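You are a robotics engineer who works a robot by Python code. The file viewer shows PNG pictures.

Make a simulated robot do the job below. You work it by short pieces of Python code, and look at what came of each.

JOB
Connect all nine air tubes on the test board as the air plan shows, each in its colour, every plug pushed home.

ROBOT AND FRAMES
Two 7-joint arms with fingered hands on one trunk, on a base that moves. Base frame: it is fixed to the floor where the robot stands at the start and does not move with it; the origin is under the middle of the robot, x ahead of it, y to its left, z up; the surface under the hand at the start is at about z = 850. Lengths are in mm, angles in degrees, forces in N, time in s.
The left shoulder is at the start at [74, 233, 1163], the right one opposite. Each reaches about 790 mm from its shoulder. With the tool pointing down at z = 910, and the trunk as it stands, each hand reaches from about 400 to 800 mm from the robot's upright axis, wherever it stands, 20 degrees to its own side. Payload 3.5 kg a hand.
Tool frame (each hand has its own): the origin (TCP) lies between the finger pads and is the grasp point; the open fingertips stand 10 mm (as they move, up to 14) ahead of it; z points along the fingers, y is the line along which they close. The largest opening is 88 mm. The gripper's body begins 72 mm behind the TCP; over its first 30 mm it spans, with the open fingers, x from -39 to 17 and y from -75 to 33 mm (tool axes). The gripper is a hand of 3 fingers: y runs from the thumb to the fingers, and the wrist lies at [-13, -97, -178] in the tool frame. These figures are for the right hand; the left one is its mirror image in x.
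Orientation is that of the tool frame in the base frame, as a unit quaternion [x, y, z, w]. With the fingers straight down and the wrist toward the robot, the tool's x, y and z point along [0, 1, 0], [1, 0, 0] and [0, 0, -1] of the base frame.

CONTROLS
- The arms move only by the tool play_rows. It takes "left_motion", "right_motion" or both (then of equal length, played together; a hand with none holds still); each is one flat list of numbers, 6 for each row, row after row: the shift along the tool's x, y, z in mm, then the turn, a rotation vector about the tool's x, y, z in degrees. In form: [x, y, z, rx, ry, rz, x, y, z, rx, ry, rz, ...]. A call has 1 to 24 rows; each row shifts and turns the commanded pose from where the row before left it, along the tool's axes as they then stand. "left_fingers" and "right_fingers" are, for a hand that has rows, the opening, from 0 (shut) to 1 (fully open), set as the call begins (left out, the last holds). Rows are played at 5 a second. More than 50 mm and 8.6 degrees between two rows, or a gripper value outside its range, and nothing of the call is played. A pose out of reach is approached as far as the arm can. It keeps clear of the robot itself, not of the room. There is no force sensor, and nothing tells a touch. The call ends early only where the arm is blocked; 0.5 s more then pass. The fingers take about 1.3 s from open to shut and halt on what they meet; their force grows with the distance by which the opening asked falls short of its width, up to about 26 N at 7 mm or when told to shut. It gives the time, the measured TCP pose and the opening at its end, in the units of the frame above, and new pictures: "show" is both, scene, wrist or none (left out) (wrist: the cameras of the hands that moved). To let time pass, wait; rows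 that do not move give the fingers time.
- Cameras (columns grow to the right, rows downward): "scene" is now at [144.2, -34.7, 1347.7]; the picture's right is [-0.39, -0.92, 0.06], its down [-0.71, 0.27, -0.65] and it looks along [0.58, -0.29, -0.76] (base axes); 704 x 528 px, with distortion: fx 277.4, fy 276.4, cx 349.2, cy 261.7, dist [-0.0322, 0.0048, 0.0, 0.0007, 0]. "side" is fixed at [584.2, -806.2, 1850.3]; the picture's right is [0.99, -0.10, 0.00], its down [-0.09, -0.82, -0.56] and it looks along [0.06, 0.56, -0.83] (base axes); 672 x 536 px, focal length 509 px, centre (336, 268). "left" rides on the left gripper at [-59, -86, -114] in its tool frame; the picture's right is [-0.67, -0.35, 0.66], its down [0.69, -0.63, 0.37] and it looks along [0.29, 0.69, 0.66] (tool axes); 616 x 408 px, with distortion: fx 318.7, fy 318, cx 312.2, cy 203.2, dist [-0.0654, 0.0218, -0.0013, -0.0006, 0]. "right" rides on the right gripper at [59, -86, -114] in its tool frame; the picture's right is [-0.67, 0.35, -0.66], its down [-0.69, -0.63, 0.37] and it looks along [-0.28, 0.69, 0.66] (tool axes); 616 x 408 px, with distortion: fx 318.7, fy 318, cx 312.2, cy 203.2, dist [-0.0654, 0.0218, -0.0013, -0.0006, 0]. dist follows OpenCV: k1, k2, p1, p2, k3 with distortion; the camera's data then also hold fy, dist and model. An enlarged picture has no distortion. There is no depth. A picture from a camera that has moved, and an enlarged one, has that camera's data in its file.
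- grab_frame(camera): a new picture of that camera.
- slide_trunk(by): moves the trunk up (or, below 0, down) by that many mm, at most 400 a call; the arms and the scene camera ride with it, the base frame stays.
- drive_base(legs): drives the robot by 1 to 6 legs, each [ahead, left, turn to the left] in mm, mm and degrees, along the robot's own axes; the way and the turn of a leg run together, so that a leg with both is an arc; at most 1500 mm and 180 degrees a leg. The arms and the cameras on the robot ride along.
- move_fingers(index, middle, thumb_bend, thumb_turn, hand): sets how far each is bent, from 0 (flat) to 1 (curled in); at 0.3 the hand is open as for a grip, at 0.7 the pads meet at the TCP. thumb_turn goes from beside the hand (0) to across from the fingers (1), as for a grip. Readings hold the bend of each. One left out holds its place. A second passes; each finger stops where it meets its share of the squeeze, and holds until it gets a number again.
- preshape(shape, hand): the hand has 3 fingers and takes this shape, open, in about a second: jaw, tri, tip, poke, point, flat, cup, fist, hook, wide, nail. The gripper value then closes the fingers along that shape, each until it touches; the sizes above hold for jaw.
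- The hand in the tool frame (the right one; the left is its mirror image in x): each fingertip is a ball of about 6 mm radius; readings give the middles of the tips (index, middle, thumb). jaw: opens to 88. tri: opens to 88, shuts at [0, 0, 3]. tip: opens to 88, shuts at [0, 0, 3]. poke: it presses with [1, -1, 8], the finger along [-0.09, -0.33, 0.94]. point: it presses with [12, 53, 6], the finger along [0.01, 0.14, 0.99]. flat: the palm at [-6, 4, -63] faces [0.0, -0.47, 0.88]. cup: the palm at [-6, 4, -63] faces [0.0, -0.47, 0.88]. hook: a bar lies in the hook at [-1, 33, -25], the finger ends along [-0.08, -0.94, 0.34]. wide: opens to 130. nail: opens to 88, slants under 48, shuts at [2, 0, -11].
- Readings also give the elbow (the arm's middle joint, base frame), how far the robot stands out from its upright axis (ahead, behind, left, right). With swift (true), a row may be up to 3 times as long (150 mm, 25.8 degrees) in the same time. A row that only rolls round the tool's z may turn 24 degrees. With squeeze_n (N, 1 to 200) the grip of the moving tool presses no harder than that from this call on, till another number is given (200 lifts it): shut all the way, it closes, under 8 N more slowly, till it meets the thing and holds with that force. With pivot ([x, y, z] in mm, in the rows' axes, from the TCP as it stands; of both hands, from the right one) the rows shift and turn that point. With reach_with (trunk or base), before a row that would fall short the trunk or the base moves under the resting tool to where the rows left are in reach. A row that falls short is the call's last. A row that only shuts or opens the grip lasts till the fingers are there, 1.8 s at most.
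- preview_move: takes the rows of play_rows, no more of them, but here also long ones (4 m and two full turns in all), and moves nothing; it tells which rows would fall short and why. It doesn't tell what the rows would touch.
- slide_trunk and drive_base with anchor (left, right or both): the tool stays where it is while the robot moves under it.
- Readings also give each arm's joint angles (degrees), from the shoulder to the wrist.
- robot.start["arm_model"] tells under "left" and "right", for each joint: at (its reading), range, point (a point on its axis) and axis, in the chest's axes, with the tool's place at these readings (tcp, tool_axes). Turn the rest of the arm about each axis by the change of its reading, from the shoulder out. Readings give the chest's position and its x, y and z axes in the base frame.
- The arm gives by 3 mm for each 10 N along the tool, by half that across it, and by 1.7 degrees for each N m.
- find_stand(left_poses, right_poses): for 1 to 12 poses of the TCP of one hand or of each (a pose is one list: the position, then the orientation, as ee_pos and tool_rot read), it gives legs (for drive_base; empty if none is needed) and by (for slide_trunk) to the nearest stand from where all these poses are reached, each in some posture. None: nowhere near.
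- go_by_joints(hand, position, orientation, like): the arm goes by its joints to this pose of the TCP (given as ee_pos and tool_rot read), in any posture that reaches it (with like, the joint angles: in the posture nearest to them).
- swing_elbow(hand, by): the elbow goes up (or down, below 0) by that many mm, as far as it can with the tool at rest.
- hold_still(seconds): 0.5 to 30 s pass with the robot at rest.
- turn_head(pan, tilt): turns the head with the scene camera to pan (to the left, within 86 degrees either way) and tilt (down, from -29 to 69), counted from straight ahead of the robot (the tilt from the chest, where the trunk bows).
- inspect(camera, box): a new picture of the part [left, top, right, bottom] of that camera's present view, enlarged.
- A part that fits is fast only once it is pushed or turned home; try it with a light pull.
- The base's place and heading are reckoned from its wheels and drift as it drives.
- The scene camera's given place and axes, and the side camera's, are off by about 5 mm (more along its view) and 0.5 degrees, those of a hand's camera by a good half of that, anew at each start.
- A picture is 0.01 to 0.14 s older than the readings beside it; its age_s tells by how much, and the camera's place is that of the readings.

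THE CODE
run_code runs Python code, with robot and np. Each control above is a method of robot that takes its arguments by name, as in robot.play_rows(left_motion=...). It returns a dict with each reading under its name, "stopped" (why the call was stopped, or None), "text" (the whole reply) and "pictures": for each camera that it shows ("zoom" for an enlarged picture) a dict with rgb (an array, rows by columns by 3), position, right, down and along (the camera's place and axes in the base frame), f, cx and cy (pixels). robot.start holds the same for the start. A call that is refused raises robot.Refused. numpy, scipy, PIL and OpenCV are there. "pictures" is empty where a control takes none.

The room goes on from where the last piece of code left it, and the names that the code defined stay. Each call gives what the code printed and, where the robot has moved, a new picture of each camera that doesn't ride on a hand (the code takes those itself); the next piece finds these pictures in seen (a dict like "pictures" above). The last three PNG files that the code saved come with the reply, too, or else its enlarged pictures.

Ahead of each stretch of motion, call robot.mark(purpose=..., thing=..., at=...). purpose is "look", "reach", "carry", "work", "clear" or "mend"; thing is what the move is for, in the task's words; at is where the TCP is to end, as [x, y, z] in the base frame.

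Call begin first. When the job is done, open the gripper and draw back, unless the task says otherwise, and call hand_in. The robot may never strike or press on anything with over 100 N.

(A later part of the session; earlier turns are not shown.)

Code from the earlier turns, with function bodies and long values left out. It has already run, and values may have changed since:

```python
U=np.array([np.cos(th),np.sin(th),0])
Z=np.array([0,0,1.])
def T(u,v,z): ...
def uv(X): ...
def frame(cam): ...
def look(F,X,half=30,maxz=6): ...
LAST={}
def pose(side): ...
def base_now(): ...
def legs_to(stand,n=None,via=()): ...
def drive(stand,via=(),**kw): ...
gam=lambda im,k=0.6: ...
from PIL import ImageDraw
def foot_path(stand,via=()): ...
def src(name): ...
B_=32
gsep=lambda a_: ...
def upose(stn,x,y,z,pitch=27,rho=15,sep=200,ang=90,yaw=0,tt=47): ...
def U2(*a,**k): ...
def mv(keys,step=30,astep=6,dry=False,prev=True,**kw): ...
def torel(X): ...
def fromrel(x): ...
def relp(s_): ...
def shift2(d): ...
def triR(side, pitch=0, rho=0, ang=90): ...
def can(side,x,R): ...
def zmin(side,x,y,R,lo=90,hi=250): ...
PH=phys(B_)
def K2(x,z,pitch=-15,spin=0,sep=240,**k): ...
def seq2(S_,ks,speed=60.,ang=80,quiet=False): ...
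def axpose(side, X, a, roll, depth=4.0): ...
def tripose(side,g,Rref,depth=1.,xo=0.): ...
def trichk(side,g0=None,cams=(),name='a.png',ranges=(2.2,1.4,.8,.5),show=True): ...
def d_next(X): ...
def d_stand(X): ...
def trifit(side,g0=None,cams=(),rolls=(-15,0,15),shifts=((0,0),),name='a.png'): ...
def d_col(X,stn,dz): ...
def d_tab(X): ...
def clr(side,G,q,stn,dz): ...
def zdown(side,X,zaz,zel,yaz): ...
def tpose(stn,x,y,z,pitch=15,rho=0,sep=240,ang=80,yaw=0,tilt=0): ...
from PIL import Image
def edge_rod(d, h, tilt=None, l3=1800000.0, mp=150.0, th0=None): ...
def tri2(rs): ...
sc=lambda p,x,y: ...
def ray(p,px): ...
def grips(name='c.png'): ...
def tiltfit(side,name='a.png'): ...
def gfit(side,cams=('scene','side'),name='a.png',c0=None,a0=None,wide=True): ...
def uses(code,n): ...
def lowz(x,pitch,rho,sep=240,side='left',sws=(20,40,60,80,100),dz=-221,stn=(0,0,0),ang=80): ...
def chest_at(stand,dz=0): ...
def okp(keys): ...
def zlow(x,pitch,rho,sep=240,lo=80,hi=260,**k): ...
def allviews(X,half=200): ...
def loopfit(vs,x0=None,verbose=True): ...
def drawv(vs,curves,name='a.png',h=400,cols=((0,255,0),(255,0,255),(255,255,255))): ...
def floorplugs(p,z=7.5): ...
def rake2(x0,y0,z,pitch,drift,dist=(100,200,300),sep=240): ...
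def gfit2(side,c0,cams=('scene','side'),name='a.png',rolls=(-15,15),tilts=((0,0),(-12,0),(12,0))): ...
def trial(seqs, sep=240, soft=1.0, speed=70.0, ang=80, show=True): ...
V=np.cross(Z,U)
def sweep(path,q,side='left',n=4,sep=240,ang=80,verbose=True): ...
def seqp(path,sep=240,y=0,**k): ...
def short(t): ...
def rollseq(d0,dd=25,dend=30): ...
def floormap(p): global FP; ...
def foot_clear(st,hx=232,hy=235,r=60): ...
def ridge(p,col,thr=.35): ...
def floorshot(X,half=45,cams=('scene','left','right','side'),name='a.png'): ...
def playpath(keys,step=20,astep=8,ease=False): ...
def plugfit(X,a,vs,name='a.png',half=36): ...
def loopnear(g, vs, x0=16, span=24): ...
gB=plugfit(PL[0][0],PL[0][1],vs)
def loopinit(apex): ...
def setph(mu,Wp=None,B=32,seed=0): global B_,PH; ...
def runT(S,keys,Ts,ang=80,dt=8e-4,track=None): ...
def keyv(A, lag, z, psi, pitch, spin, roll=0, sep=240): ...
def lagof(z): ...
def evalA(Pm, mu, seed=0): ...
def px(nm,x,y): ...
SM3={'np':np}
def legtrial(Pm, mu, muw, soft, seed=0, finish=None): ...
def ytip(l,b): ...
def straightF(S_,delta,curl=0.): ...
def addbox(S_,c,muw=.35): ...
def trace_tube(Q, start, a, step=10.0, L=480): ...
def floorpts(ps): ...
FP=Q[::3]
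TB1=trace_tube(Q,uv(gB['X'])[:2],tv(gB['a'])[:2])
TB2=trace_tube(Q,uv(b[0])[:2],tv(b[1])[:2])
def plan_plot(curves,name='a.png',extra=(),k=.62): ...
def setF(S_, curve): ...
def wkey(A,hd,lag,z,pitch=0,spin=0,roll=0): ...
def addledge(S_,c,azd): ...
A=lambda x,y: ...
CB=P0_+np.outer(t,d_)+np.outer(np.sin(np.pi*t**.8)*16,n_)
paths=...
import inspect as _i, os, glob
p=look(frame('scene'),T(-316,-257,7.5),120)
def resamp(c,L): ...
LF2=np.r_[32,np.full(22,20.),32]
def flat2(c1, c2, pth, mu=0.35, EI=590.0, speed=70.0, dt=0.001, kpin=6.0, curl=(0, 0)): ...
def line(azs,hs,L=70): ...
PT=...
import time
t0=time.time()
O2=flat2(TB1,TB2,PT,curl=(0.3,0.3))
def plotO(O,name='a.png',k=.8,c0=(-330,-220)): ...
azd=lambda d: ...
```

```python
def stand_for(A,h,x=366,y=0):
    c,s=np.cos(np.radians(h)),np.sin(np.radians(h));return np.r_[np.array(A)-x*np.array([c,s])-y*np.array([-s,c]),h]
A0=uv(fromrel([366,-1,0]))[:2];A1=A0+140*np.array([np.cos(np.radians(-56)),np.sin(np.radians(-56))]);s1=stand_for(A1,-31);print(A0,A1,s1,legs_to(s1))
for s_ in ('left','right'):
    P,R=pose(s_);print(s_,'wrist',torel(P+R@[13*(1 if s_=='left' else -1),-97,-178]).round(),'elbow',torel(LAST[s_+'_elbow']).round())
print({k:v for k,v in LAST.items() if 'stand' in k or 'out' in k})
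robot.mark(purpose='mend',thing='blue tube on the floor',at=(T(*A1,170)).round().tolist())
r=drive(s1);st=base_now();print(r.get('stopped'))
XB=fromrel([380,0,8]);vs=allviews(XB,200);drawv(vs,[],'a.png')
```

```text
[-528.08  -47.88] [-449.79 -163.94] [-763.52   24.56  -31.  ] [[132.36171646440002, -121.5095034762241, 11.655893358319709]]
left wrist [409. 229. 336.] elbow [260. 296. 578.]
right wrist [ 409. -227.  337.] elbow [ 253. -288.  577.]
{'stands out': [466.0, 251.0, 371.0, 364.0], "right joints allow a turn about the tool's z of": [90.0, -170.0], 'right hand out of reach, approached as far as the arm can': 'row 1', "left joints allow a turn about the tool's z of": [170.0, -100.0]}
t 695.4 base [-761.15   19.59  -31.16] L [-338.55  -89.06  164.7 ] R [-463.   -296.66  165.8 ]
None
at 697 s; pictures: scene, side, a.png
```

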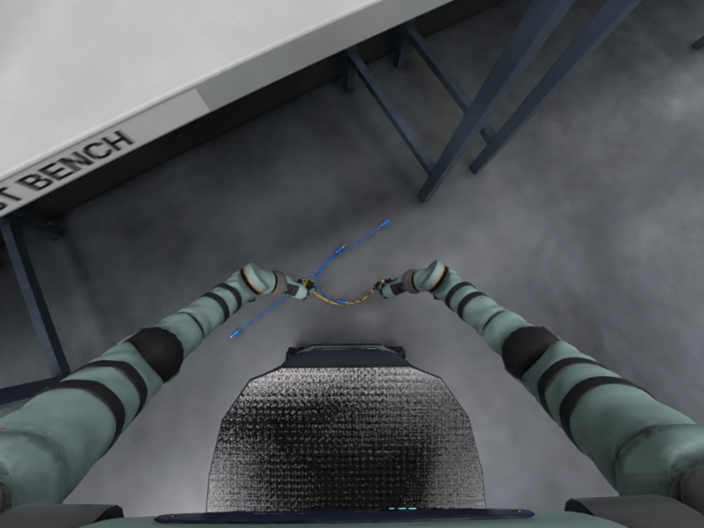

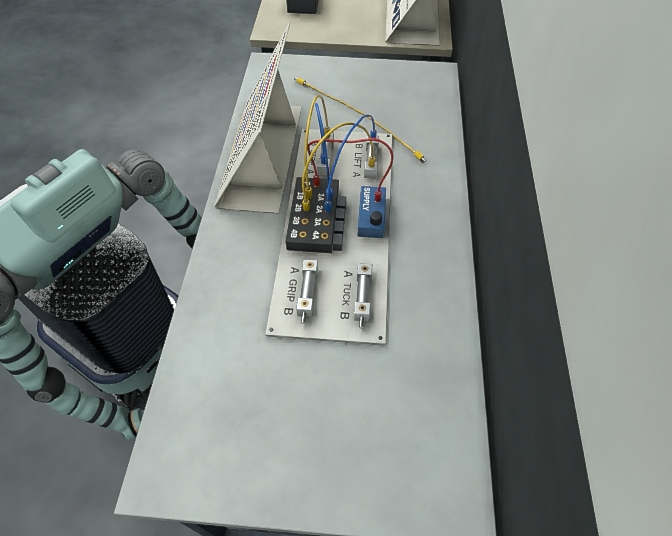

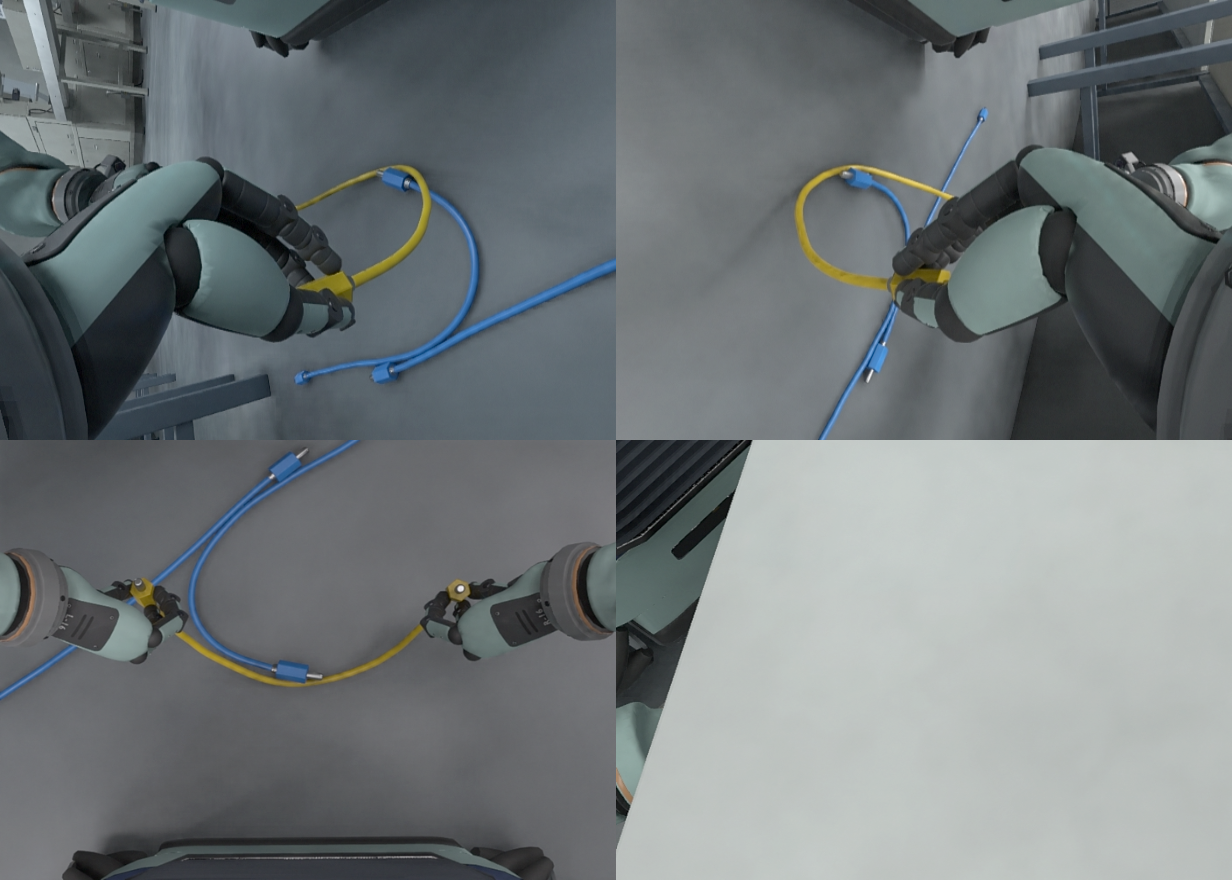

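```python
F_=frame('scene');ps=[look(F_,T(*c,5),h) for c,h in (((-380,-200),150),((-290,-380),150),((-330,100),170))]
Q=floorpts(ps)
pl=[floorplugs(p) for p in ps]
im=Image.new('RGB',(1100,600),'white');dr=ImageDraw.Draw(im);f=lambda p:(400-p[1]*1.2,100-(p[0]+200)*1.2)
for c in (TB1,TB2): dr.line([f(p) for p in c],fill=(200,200,200),width=3)
for q in Q: x,y=f(q);dr.ellipse([x-1,y-1,x+1,y+1],fill='blue')
im.save('a.png');Image.fromarray(gam(ps[0]['rgb'],.7)).save('b.png');grips('c.png')
```

```text
plug rel [559.  20.   8.] uv [-273. -252.    8.] nose az -61
  plug rel [516.  67.   8.] uv [-285. -190.    8.] nose az 84
  plug rel [370.  16.   8.] uv [-437. -158.    8.] nose az -134
  plug rel [ 666. -150.    8.] uv [-269. -453.    8.] nose az -83
  plug rel [559.  20.   8.] uv [-273. -252.    8.] nose az -60
  plug rel [515.  67.   8.] uv [-285. -189.    8.] nose az 30
  plug rel [259. 389.   8.] uv [-339.  218.    8.] nose az 98
left 8.7 [0.66, 0.69, 0.7, 1.0] [[-7.4, 10.4, 4.3], [10.6, 8.3, 3.1], [-0.4, -12.8, 4.4]]
right 0.0 [0.67, 0.6, 0.66, 1.0] [[6.5, 5.7, 4.4], [-6.5, 15.8, 5.3], [-0.5, -7.3, 0.8]]
at 703 s; pictures: a.png, b.png, c.png
```

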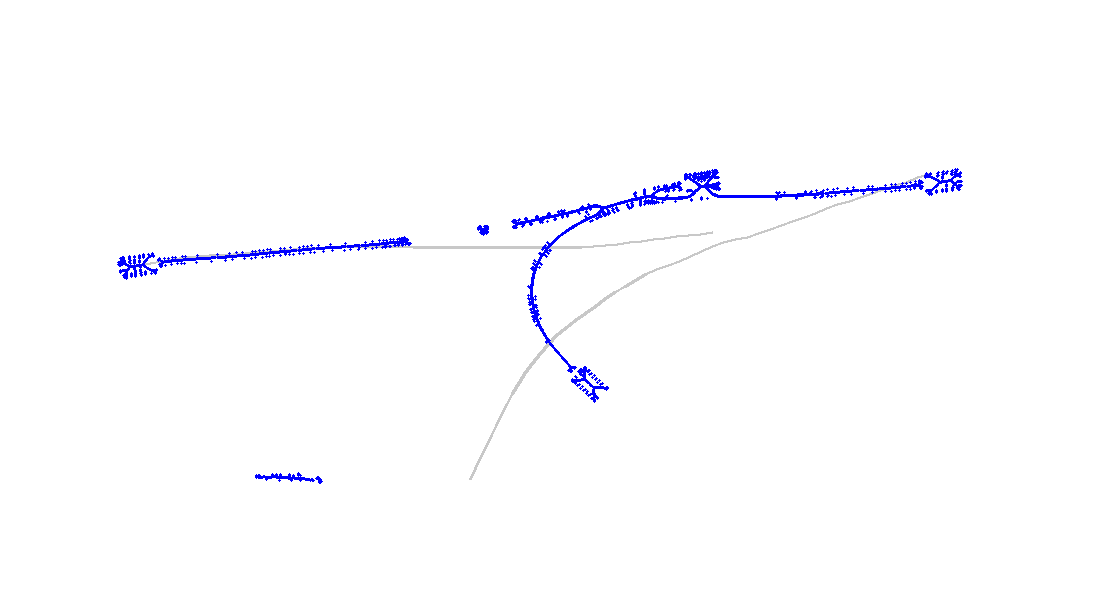

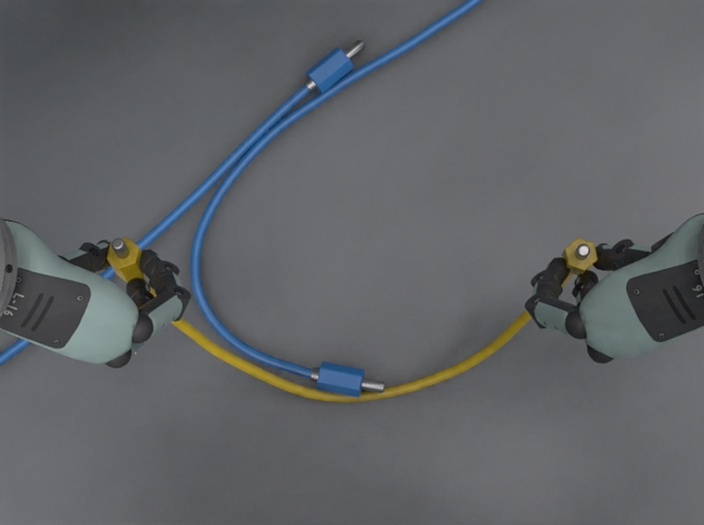

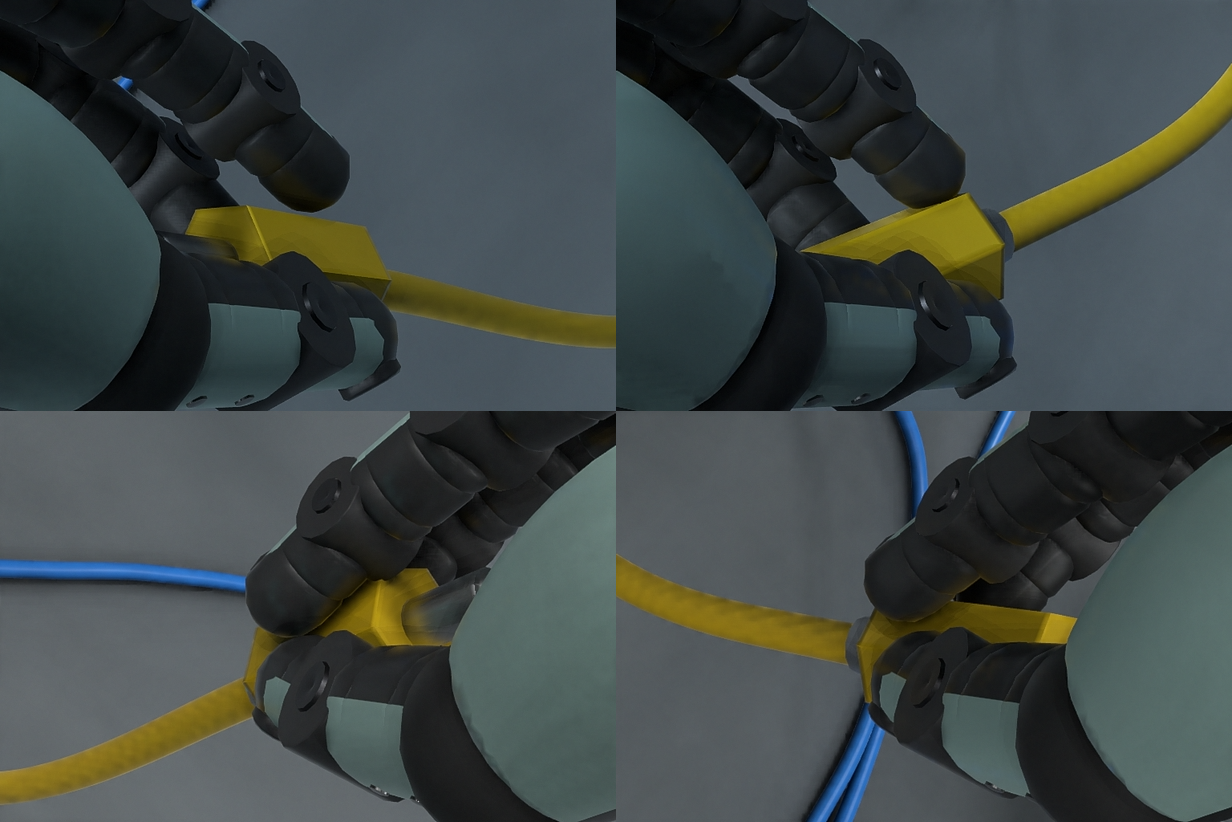

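```python
TB1o,TB2o=TB1.copy(),TB2.copy()
dirv=lambda a:np.array([np.cos(np.radians(a)),np.sin(np.radians(a))])
ta=trace_tube(Q,(-437,-158),dirv(-134),L=200);print(ta[::2].round().tolist())
mus=np.array([.35,.45,.55,.7,.9,1.2])
for kp in (0,2):
    PT=np.array([[np.r_[-527.6,-52.8,-42.7],np.r_[-447,-168,-31]]]*6)
    O2=flat2(TB1o,TB2o,PT,mu=mus,kpin=kp,curl=(0,0),speed=120)
    for b in range(6): print(kp,mus[b],'dir',round(float(azd(O2[-1,b,0,1]-O2[-1,b,0,0]))),'far',O2[-1,b,0,-1].round(),'B2r',O2[-1,b,1,-1].round(),'vmax %.0f'%O2[-1,b,0,:,1].max())
```

```text
[[-437.0, -158.0], [-423.0, -144.0], [-408.0, -130.0], [-392.0, -118.0], [-374.0, -109.0], [-354.0, -104.0], [-334.0, -102.0], [-314.0, -99.0], [-295.0, -94.0], [-275.0, -90.0], [-256.0, -86.0]]
0 0.35 dir 1 far [-246. -538.] B2r [-252. -261.] vmax -167
0 0.45 dir 28 far [-253. -501.] B2r [-257. -264.] vmax -137
0 0.55 dir 48 far [-252. -473.] B2r [-284. -270.] vmax -114
0 0.7 dir 58 far [-253. -460.] B2r [-297. -271.] vmax -104
0 0.9 dir 63 far [-255. -456.] B2r [-304. -271.] vmax -99
0 1.2 dir 67 far [-257. -453.] B2r [-308. -271.] vmax -95
2 0.35 dir -15 far [-237. -557.] B2r [-263. -263.] vmax -168
2 0.45 dir 14 far [-250. -522.] B2r [-254. -262.] vmax -154
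2 0.55 dir 41 far [-251. -483.] B2r [-278. -269.] vmax -121
2 0.7 dir 55 far [-252. -463.] B2r [-296. -271.] vmax -106
2 0.9 dir 61 far [-255. -457.] B2r [-304. -271.] vmax -100
2 1.2 dir 65 far [-256. -453.] B2r [-308. -271.] vmax -96
at 703 s; pictures: none, as the robot has not moved
```

```python
WF2=3e-4*np.r_[0,10,np.full(21,20.),10,0]+.055*np.r_[.6,.4,np.zeros(21),.4,.6]
def flat3(X0,ops,mu=.6,EI=590.,speed=110.,dt=1e-3,rel=.6):
    # X0 (B,2,25,2); ops: (rod,end,[(B,2) or (2,) shifts or targets]); the plug's middle is pinned, free to turn; then it is let go
    B=len(X0);X=np.zeros((B,2,25,3));X[...,:2]=X0;X=X.reshape(2*B,25,3);kb=np.ones((2*B,1))*EI/np.r_[10,np.full(21,20.),10];m=np.maximum(WF2/9810,1.5e-6)[:,None];v=X*0;sF=X*0;mus=np.repeat(mu*np.ones(B),2)[:,None];rad=np.r_[8.,6,np.full(21,3.),6,8];out=[X0.copy()];bi=np.arange(B)[:,None];pi_=np.arange(25)[None];C=[None,None];it=0
    def step(pin):
        nonlocal X,v,sF,it
        f=SM3['rodF'](X,LF2,kb,1.);sF,ft=SM3['fric'](sF,v,Z,np.ones((2*B,1))*WF2,mus,dt,kt=.3);f+=ft
        if pin is not None:
            r_,e,tg=pin;i0,i1=(0,1) if e==0 else (24,23);d=.3*(tg-(X[r_::2,i0,:2]*19+X[r_::2,i1,:2]*13)/32);f[r_::2,i0,:2]+=d*19/32;f[r_::2,i1,:2]+=d*13/32
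        for r_ in (0,1):
            A_=X[r_::2];Pn=X[1-r_::2]
            if it%10==0:
                d=A_[:,1:]-A_[:,:-1];w=Pn[:,:,None]-A_[:,None,:-1];t=np.clip((w*d[:,None]).sum(-1)/(d*d).sum(-1)[:,None],0,1);j=np.linalg.norm(w-t[...,None]*d[:,None],axis=-1).argmin(2);C[r_]=(j,t[bi,pi_,j][...,None])
            j,tj=C[r_];dd=Pn-(A_[bi,j]*(1-tj)+A_[bi,j+1]*tj);ds=np.linalg.norm(dd,axis=-1)+1e-9;N=np.maximum(0,rad+np.where((j==0)|(j==23),8,3)-ds)*.04
            if N.any():
                fc=dd/ds[...,None]*N[...,None];f[1-r_::2]+=fc;fa=f[r_::2];bb=np.broadcast_to(bi,j.shape);np.add.at(fa,(bb,j),-fc*(1-tj));np.add.at(fa,(bb,j+1),-fc*tj)
        lap=np.concatenate([v[:,1:2]-v[:,:1],v[:,2:]-2*v[:,1:-1]+v[:,:-2],v[:,-2:-1]-v[:,-1:]],1);v=(v+dt*(f+1.5e-4*lap)/m)/(1+dt*8);X=X+v*dt;it+=1
    get=lambda:X.reshape(B,2,25,3)[...,:2].copy()
    for r_,e,W_ in ops:
        for w in W_:
            p0=cen(get()[:,r_],e);p1=np.ones((B,1))*np.array(w,float);n=int(np.linalg.norm(p1-p0,axis=1).max()/speed/dt)+1
            for i in range(n+50): step((r_,e,p0+(p1-p0)*min(1,i/n)))
        out.append(get())
        for i in range(int(rel/dt)): step(None)
        out.append(get())
    return np.array(out)
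def cen(c,e): return (c[...,0,:]*19+c[...,1,:]*13)/32 if e==0 else (c[...,24,:]*19+c[...,23,:]*13)/32
def nose(c,e): return azd(c[...,0,:]-c[...,1,:]) if e==0 else azd(c[...,24,:]-c[...,23,:])
def plot3(O,name='a.png',k=.55,c0=(-380,-120),cols=3):
    B=O.shape[1];im=Image.new('RGB',(480*min(B,cols),260*((B+cols-1)//cols)),'white');dr=ImageDraw.Draw(im)
    for b in range(B):
        f=lambda p:(480*(b%cols)+240-(p[1]-c0[1])*k,260*(b//cols)+100-(p[0]-c0[0])*k)
        for s_ in range(len(O)):
            g=int(215-215*(s_/(len(O)-1))**2)
            for r_,col in ((0,(g,g,255)),(1,(255,g,g))):
                c=O[s_,b,r_];dr.line([f(p) for p in c],fill=col,width=1)
                for e in ((0,1),(-1,-2)): dr.line([f(c[e[0]]),f(c[e[1]])],fill=col,width=5)
    im.save(name)
X0=np.array([resamp(TB1o,LF2),resamp(TB2o,LF2)])[None]
Oa=flat3(np.repeat(X0,3,0),[(0,0,[(-437,-158)])],mu=np.array([.5,.6,.7]))
for b in range(3): print([(cen(Oa[s_,b,0],0).round().tolist(),round(float(nose(Oa[s_,b,0],0))),cen(Oa[s_,b,0],1).round().tolist(),cen(Oa[s_,b,1],1).round().tolist()) for s_ in (1,2)])
X1=Oa[2,1]
t1=np.array([(-450,-60),(-450,-20),(-450,20),(-480,-20),(-500,20),(-430,60)]);t2=t1+[-75,50]
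Ob=flat3(np.repeat(X1[None],6,0),[(0,0,[t1]),(1,0,[(np.array([-339,218])+t2)/2+[-35,35],t2])]);plot3(Ob)
for b in range(6): print(b,[(cen(Ob[s_,b,r_],0).round().tolist(),round(float(nose(Ob[s_,b,r_],0)))) for s_,r_ in ((2,0),(3,1),(4,1))],cen(Ob[4,b,0],1).round())
```

```text
[([-437.0, -158.0], -163, [-252.0, -502.0], [-266.0, -252.0]), ([-451.0, -123.0], 160, [-252.0, -505.0], [-264.0, -251.0])]
[([-437.0, -158.0], -141, [-255.0, -471.0], [-283.0, -256.0]), ([-473.0, -102.0], 165, [-256.0, -475.0], [-277.0, -255.0])]
[([-438.0, -158.0], -130, [-256.0, -455.0], [-296.0, -258.0]), ([-487.0, -95.0], 170, [-257.0, -458.0], [-291.0, -257.0])]
0 [([-450.0, -60.0], 138), ([-525.0, -10.0], -159), ([-526.0, -9.0], -160)] [-256. -476.]
1 [([-450.0, -20.0], 118), ([-525.0, 30.0], -168), ([-526.0, 31.0], -170)] [-256. -456.]
2 [([-450.0, 20.0], 110), ([-525.0, 70.0], -179), ([-525.0, 71.0], -180)] [-267. -422.]
3 [([-480.0, -20.0], 121), ([-555.0, 30.0], -174), ([-555.0, 30.0], -175)] [-259. -444.]
4 [([-500.0, 20.0], 117), ([-575.0, 70.0], 173), ([-575.0, 70.0], 173)] [-277. -403.]
5 [([-430.0, 60.0], 104), ([-505.0, 110.0], 174), ([-506.0, 114.0], 170)] [-279. -393.]
at 703 s; pictures: a.png
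```

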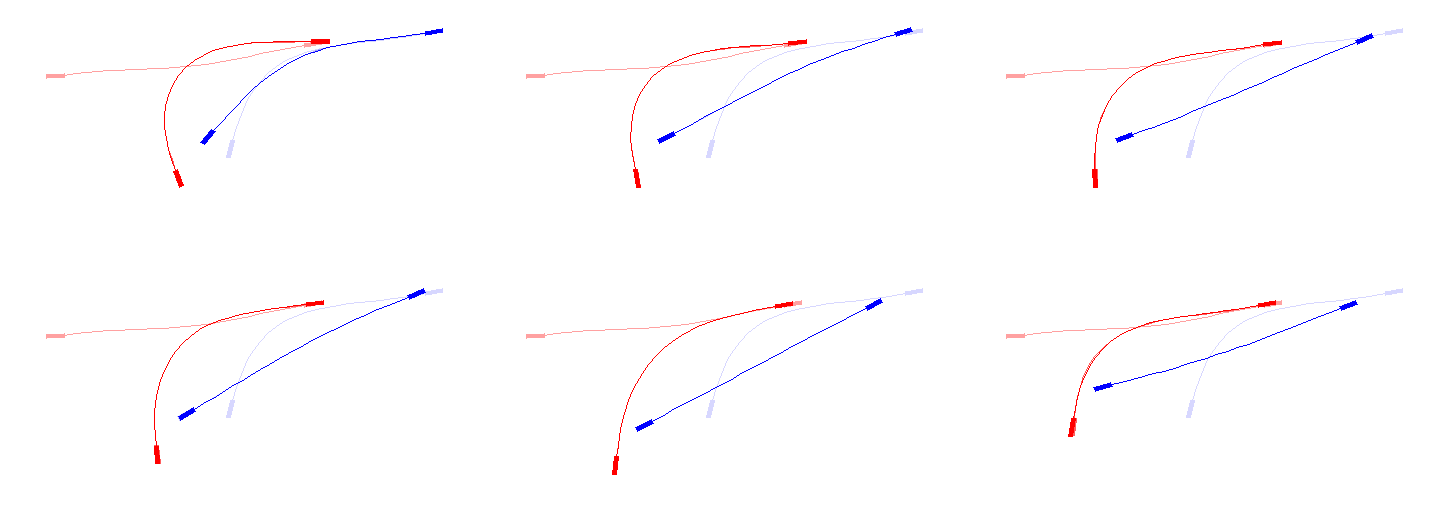

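```python
st=base_now()
for path in ([(400,185,-18,112),(385,215,-10,85),(385,225,0,50),(385,225,10,25),(385,225,12,10)],[(400,185,-18,112),(390,215,-12,80),(390,225,-8,45),(390,225,-5,10)]):
    ks=seqp(path);print(okp(ks))
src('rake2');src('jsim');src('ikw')
```

```text
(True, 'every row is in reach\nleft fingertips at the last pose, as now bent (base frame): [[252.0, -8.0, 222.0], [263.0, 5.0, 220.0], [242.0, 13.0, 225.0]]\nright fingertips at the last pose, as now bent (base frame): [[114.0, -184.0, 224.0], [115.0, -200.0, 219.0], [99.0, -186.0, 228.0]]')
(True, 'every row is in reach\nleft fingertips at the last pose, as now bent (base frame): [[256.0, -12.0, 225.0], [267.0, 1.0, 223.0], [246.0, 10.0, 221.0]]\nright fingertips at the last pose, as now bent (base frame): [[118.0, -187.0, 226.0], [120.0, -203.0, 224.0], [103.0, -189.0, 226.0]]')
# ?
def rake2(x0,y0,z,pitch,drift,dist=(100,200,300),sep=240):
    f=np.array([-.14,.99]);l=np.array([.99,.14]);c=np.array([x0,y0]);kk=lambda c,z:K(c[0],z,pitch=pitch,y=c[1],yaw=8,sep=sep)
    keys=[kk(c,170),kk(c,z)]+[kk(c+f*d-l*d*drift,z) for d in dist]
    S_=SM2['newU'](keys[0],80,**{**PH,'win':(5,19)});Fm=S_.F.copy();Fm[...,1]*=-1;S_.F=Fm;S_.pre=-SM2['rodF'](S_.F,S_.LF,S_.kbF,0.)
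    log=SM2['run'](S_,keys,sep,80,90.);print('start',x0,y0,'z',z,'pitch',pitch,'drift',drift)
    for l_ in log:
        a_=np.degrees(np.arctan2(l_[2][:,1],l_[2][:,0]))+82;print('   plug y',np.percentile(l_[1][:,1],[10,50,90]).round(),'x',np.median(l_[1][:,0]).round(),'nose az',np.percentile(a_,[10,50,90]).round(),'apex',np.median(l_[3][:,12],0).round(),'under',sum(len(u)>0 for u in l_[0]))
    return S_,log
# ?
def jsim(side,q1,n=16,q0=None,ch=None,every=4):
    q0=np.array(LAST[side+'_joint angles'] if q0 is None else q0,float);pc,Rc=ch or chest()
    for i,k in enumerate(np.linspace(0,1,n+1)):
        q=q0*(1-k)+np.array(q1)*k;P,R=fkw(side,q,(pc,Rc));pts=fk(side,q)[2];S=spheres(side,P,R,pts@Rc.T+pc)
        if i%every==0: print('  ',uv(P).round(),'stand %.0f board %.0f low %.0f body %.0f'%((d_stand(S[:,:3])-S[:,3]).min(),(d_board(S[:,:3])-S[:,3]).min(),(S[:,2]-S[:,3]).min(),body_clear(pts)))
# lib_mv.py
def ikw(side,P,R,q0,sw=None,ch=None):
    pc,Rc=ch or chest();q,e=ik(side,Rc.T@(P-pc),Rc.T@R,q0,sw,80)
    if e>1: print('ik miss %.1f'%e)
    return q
at 706 s; pictures: scene, side
```

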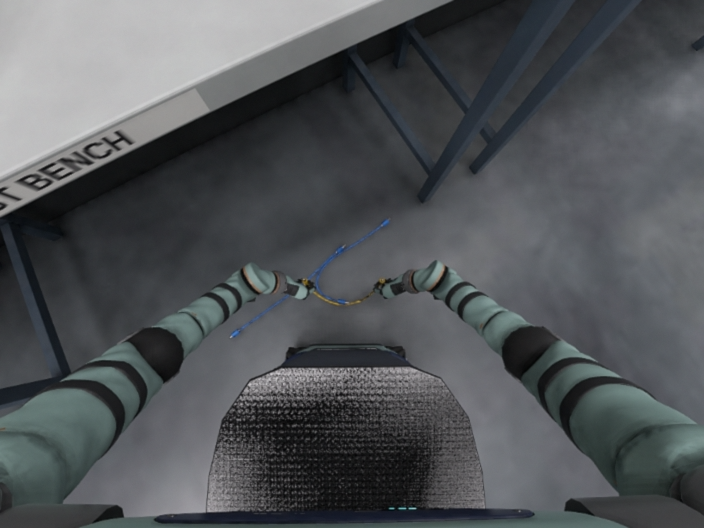

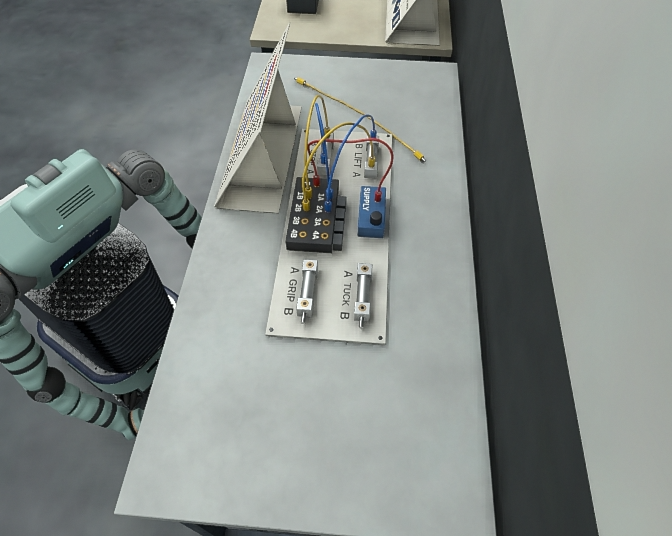

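```python
robot.mark(purpose='mend',thing='blue tube on the floor',at=fromrel([385,0,225]).round().tolist())
playpath(seqp([(400,185,-18,112),(385,215,-10,85),(385,225,0,50),(385,225,10,25),(385,225,12,10)]),step=20,astep=7.5)
robot.hold_still(seconds=0.6)
vs=allviews(fromrel([380,0,40]),220);LC,LX=loopfit(vs,loopinit(fromrel([330,0,55])));drawv(vs[:3],[LC],'a.png')
ps=[look(frame('scene'),T(-400,-150,5),170)];pl=floorplugs(ps[0]);grips('c.png')
```

```text
left 17 rows t 711.8 pinch [383.9 118.7 235.8] miss [-1.5 -1.3 -1.7] 0.4 deg q [ 30  32 -54  83   5 -40  79]
right 17 rows t 711.8 pinch [ 383.3 -121.6  237.7] miss [-1.4 -0.2  0.2] 0.1 deg q [ 29  32 -52  84   6 -40  77]
loop (robot frame): [[384, 121, 223], [366, 99, 150], [340, 68, 83], [328, 40, 59], [323, 3, 50], [327, -33, 62], [337, -60, 88], [362, -94, 154], [389, -125, 221]] seen [40, 40, 53]
  plug rel [559.  20.   8.] uv [-272. -252.    8.] nose az -69
  plug rel [526.  56.   7.] uv [-282. -205.    7.] nose az 99
  plug rel [342.  16.   8.] uv [-460. -143.    8.] nose az -160
left 8.6 [0.66, 0.69, 0.7, 1.0] [[-7.4, 10.4, 4.3], [10.6, 8.3, 3.1], [-0.4, -12.8, 4.4]]
right 5.3 [0.62, 0.6, 0.66, 1.0] [[9.3, 11.0, 4.8], [-6.5, 15.8, 5.3], [-0.5, -7.3, 0.8]]
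at 713 s; pictures: scene, side, a.png, c.png
```

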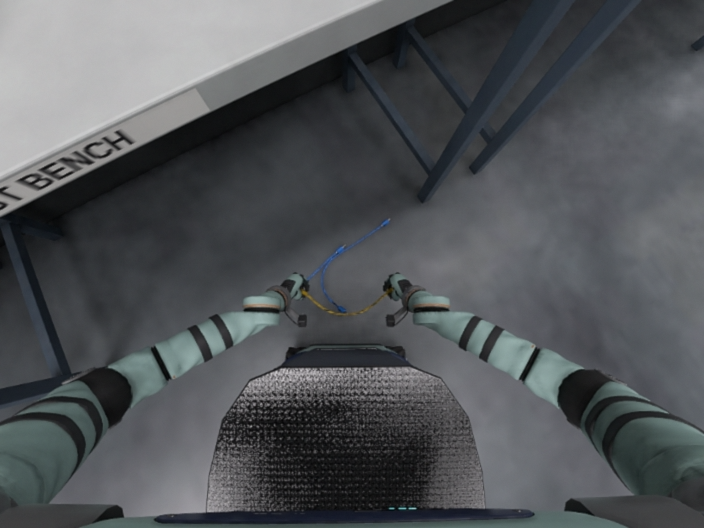

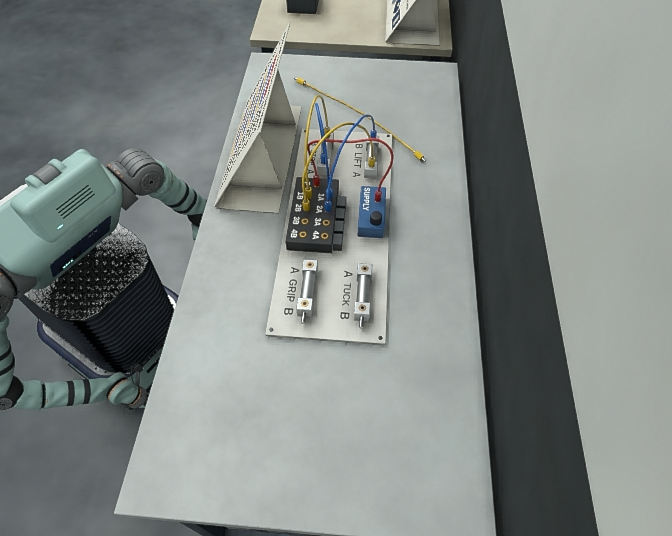

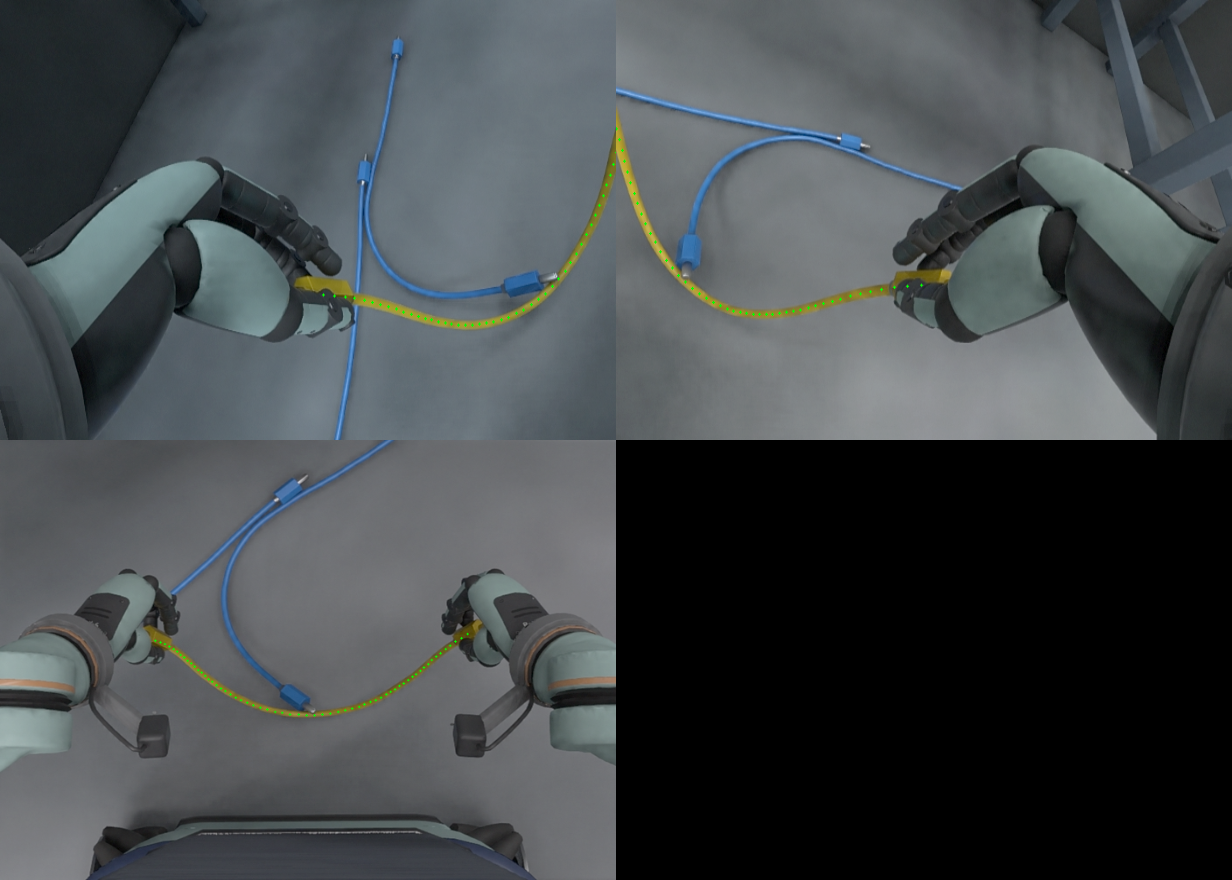

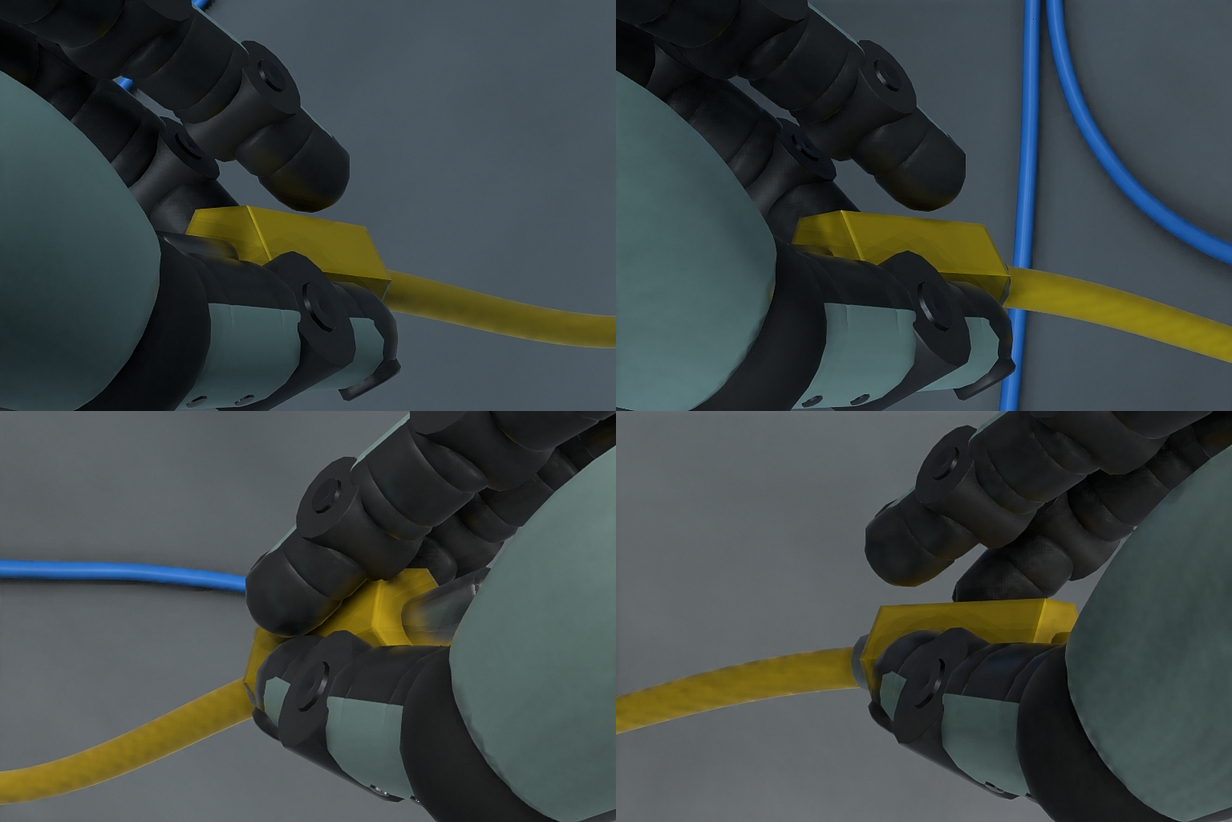

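```python
def floor_now(regs):
    global FP
    F_=frame('scene');ps=[p for p in (look(F_,T(*c,5),h) for c,h in regs) if p is not None];Q=floorpts(ps);FP=Q[::3];return Q,ps
s2=stand_for((-447,-170),-50,420);print(s2,legs_to(s2))
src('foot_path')
robot.mark(purpose='mend',thing='blue tube on the floor',at=T(-409,-216,200).round().tolist())
```

```text
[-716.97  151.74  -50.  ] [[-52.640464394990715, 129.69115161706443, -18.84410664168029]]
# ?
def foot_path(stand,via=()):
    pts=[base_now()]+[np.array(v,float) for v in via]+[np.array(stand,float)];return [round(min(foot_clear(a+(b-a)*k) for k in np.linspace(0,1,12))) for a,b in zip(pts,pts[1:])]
at 713 s; pictures: none, as the robot has not moved
```

```python
Q,ps=floor_now((((-380,-200),150),((-290,-380),150),((-330,100),170)));FP=FP[(FP[:,0]>-480)];print(foot_path(s2))
r=drive(s2);st=base_now()
ks=seqp([(440,218,12,10),(478,195,12,10)]);print(okp(ks+seqp([(478,168,12,10),(430,165,12,10),(365,146,14,10)]))[0]);playpath(ks)
robot.hold_still(seconds=0.5)
vs=allviews(fromrel([420,0,20]),200);LC,LX=loopfit(vs,loopinit(fromrel([418,0,22])));drawv(vs[:3],[LC],'a.png');pl=floorplugs(vs[2])
```

```text
[96]
t 715.2 base [-716.24  152.65  -49.86] L [-378.53  -66.35  227.3 ] R [-562.78 -218.95  227.  ]
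True
left 6 rows t 717.9 pinch [476.2 120.7 206.2] miss [-0.6  0.8 -1.3] 0.2 deg q [ 46  27 -59  59  16 -27  70]
right 6 rows t 717.9 pinch [ 476.2 -122.1  207.9] miss [-2.   0.   0.4] 0.3 deg q [ 46  27 -57  59  18 -28  67]
loop (robot frame): [[476, 124, 193], [462, 106, 118], [446, 72, 49], [440, 42, 24], [438, 4, 16], [439, -33, 28], [443, -62, 53], [458, -97, 122], [482, -126, 191]] seen [42, 43, 53]
  plug rel [597.  78.   8.] uv [-272. -253.    8.] nose az -38
  plug rel [328.  32.   8.] uv [-480.  -78.    8.] nose az 154
at 719 s; pictures: scene, side, a.png
```

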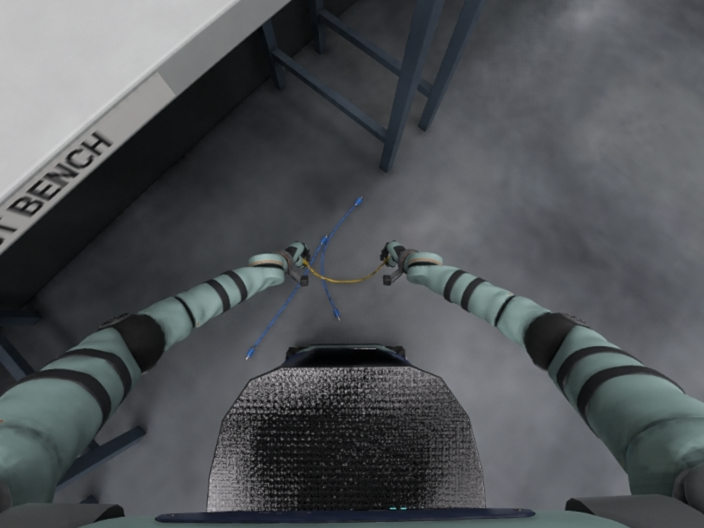

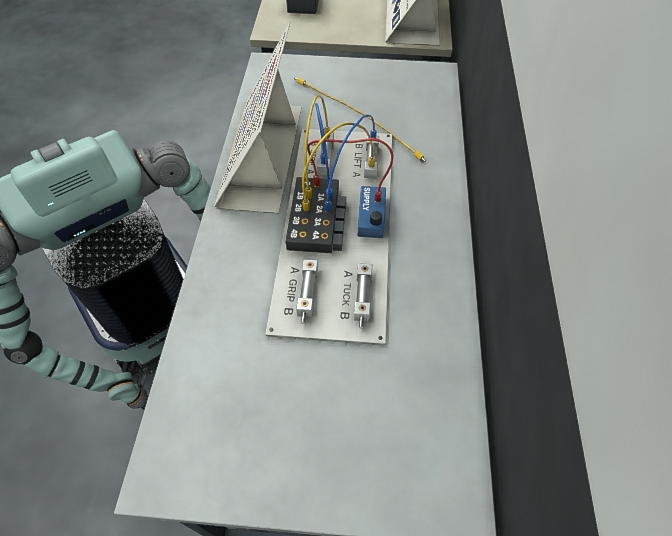

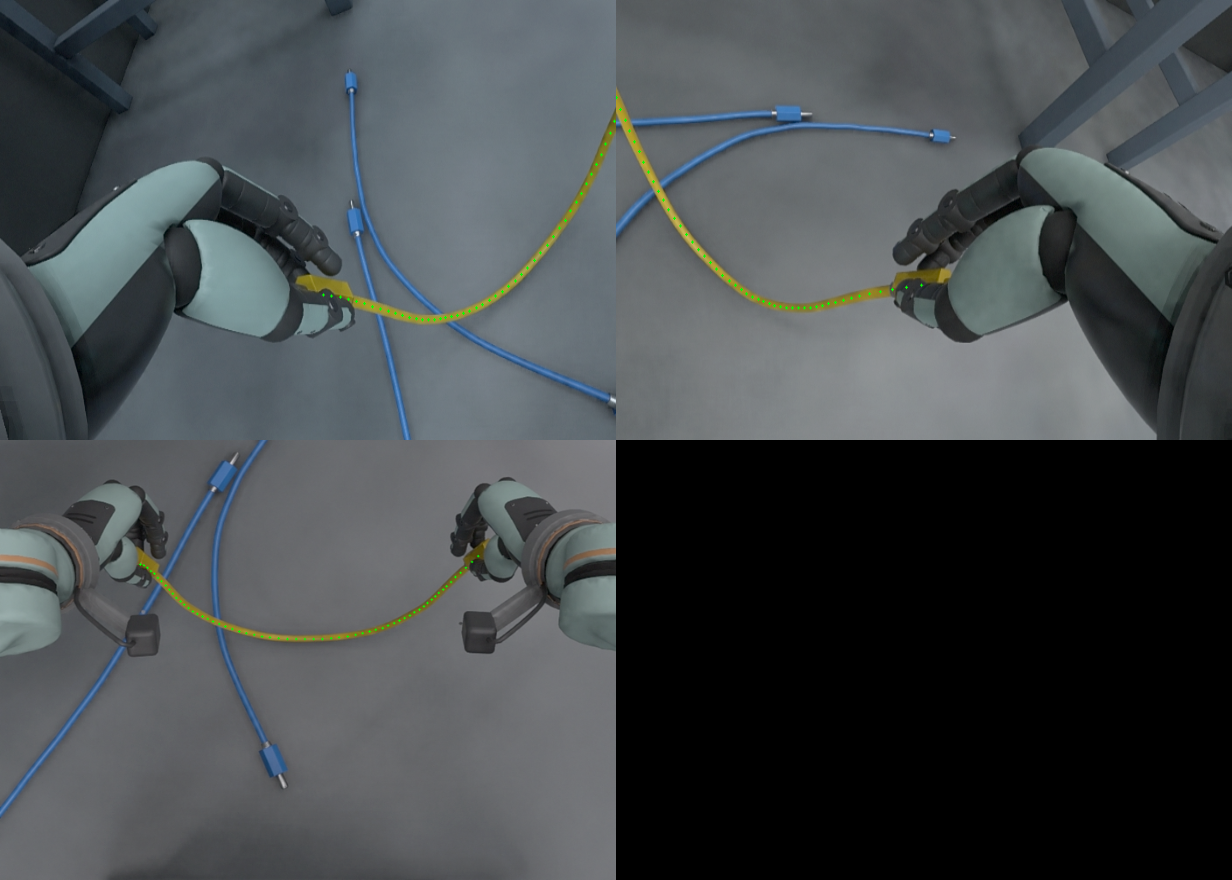

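```python
Q,ps=floor_now((((-400,-170),150),((-290,-380),150),((-330,100),170)));pl=floorplugs(ps[0]);floorplugs(ps[1])
c0,a0=[(uv(c)[:2],np.array([a@U,a@V])) for c,a in pl if uv(c)[0]<-420][0];TB1=trace_tube(Q,c0,a0);print(TB1[::4].round().tolist())
def tosim(c0,a0):
    Rs=np.array([a0,[-a0[1],a0[0]]]);return lambda p:(np.asarray(p,float)-c0)@Rs.T,np.degrees(np.arctan2(a0[1],a0[0]))
def relkey(ts,az0,stn,x,y,z,pitch,sep=240,yaw=0):
    c=np.array(stn[:2])+x*dirv(stn[2])+y*dirv(stn[2]+90);return keyv(np.ones((B_,1))*ts(c),0,z,stn[2]+yaw-az0-180,pitch,0,sep=sep)
def ph2(B,seed=0,muf=(.5,.7)):
    r=np.random.default_rng(seed+5);setph(r.uniform(.3,.6,B),B=B,seed=seed);PH['muf']=r.uniform(*muf,B)
ts,az0=tosim(c0,a0);t0=time.time()
for z_,pit,dr_ in ((146,14,15),(135,14,15),(135,14,25)):
    ph2(12);mv_=lambda d:np.r_[st[:2]+d*dirv(st[2]+180-dr_),st[2]]
    keys=[relkey(ts,az0,st,478,0,195,12),relkey(ts,az0,st,430,0,168,12),relkey(ts,az0,st,365,0,z_+8,pit),relkey(ts,az0,mv_(60),365,0,z_,pit),relkey(ts,az0,mv_(130),365,0,z_,pit),relkey(ts,az0,mv_(200),365,0,z_,pit),relkey(ts,az0,mv_(260),365,0,z_,pit)]
    S_=SM3['newU'](keys[0],80,**{**PH,'win':(7,17)});setF(S_,ts(TB1));S_.K=4
    lg=runT(S_,keys,(.6,.7,.6,.7,.7,.7));Rs=np.array([a0,[-a0[1],a0[0]]])
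    print(z_,pit,dr_)
    for l_ in lg[2:]: print('   plug',np.percentile(l_[1][:,:2]@Rs+c0,[10,50,90],axis=0).round().tolist(),'az',np.median(azd(l_[2][:,:2])+az0).round(),'apex',(np.median(l_[3][:,12,:2],0)@Rs+c0).round())
print(time.time()-t0)
```

```text
plug rel [597.  78.   8.] uv [-271. -253.    8.] nose az -44
  plug rel [328.  33.   8.] uv [-480.  -77.    8.] nose az 154
  plug rel [751. -53.   7.] uv [-273. -456.    7.] nose az -89
  plug rel [597.  78.   8.] uv [-272. -253.    8.] nose az -38
[[-480.0, -77.0], [-444.0, -95.0], [-408.0, -112.0], [-373.0, -132.0], [-343.0, -158.0], [-317.0, -189.0], [-296.0, -223.0], [-283.0, -262.0], [-277.0, -301.0], [-274.0, -341.0], [-272.0, -381.0], [-273.0, -421.0], [-273.0, -461.0]]
146 14 15
   plug [[-479.0, -77.0], [-478.0, -77.0], [-478.0, -76.0]] az 155.0 apex [-457. -140.]
   plug [[-482.0, -54.0], [-481.0, -53.0], [-480.0, -51.0]] az 143.0 apex [-484.  -84.]
   plug [[-501.0, -19.0], [-498.0, 2.0], [-491.0, 9.0]] az 127.0 apex [-510.  -22.]
   plug [[-526.0, -19.0], [-503.0, 8.0], [-491.0, 64.0]] az 124.0 apex [-542.   43.]
135 14 15
   plug [[-479.0, -77.0], [-478.0, -77.0], [-478.0, -75.0]] az 155.0 apex [-451. -148.]
   plug [[-482.0, -66.0], [-480.0, -65.0], [-480.0, -60.0]] az 149.0 apex [-480.  -92.]
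   plug [[-499.0, -10.0], [-497.0, -8.0], [-496.0, -1.0]] az 129.0 apex [-502.  -31.]
   plug [[-526.0, 3.0], [-523.0, 45.0], [-504.0, 53.0]] az 124.0 apex [-529.   24.]
135 14 25
   plug [[-479.0, -77.0], [-478.0, -77.0], [-478.0, -75.0]] az 155.0 apex [-444. -146.]
   plug [[-481.0, -73.0], [-479.0, -71.0], [-479.0, -55.0]] az 154.0 apex [-463.  -85.]
   plug [[-483.0, -14.0], [-481.0, -12.0], [-478.0, -10.0]] az 126.0 apex [-471.  -25.]
   plug [[-499.0, 44.0], [-497.0, 46.0], [-494.0, 50.0]] az 122.0 apex [-487.   34.]
40.22142839431763
at 719 s; pictures: 2811_zoom.png, 2812_zoom.png, 2813_zoom.png
```

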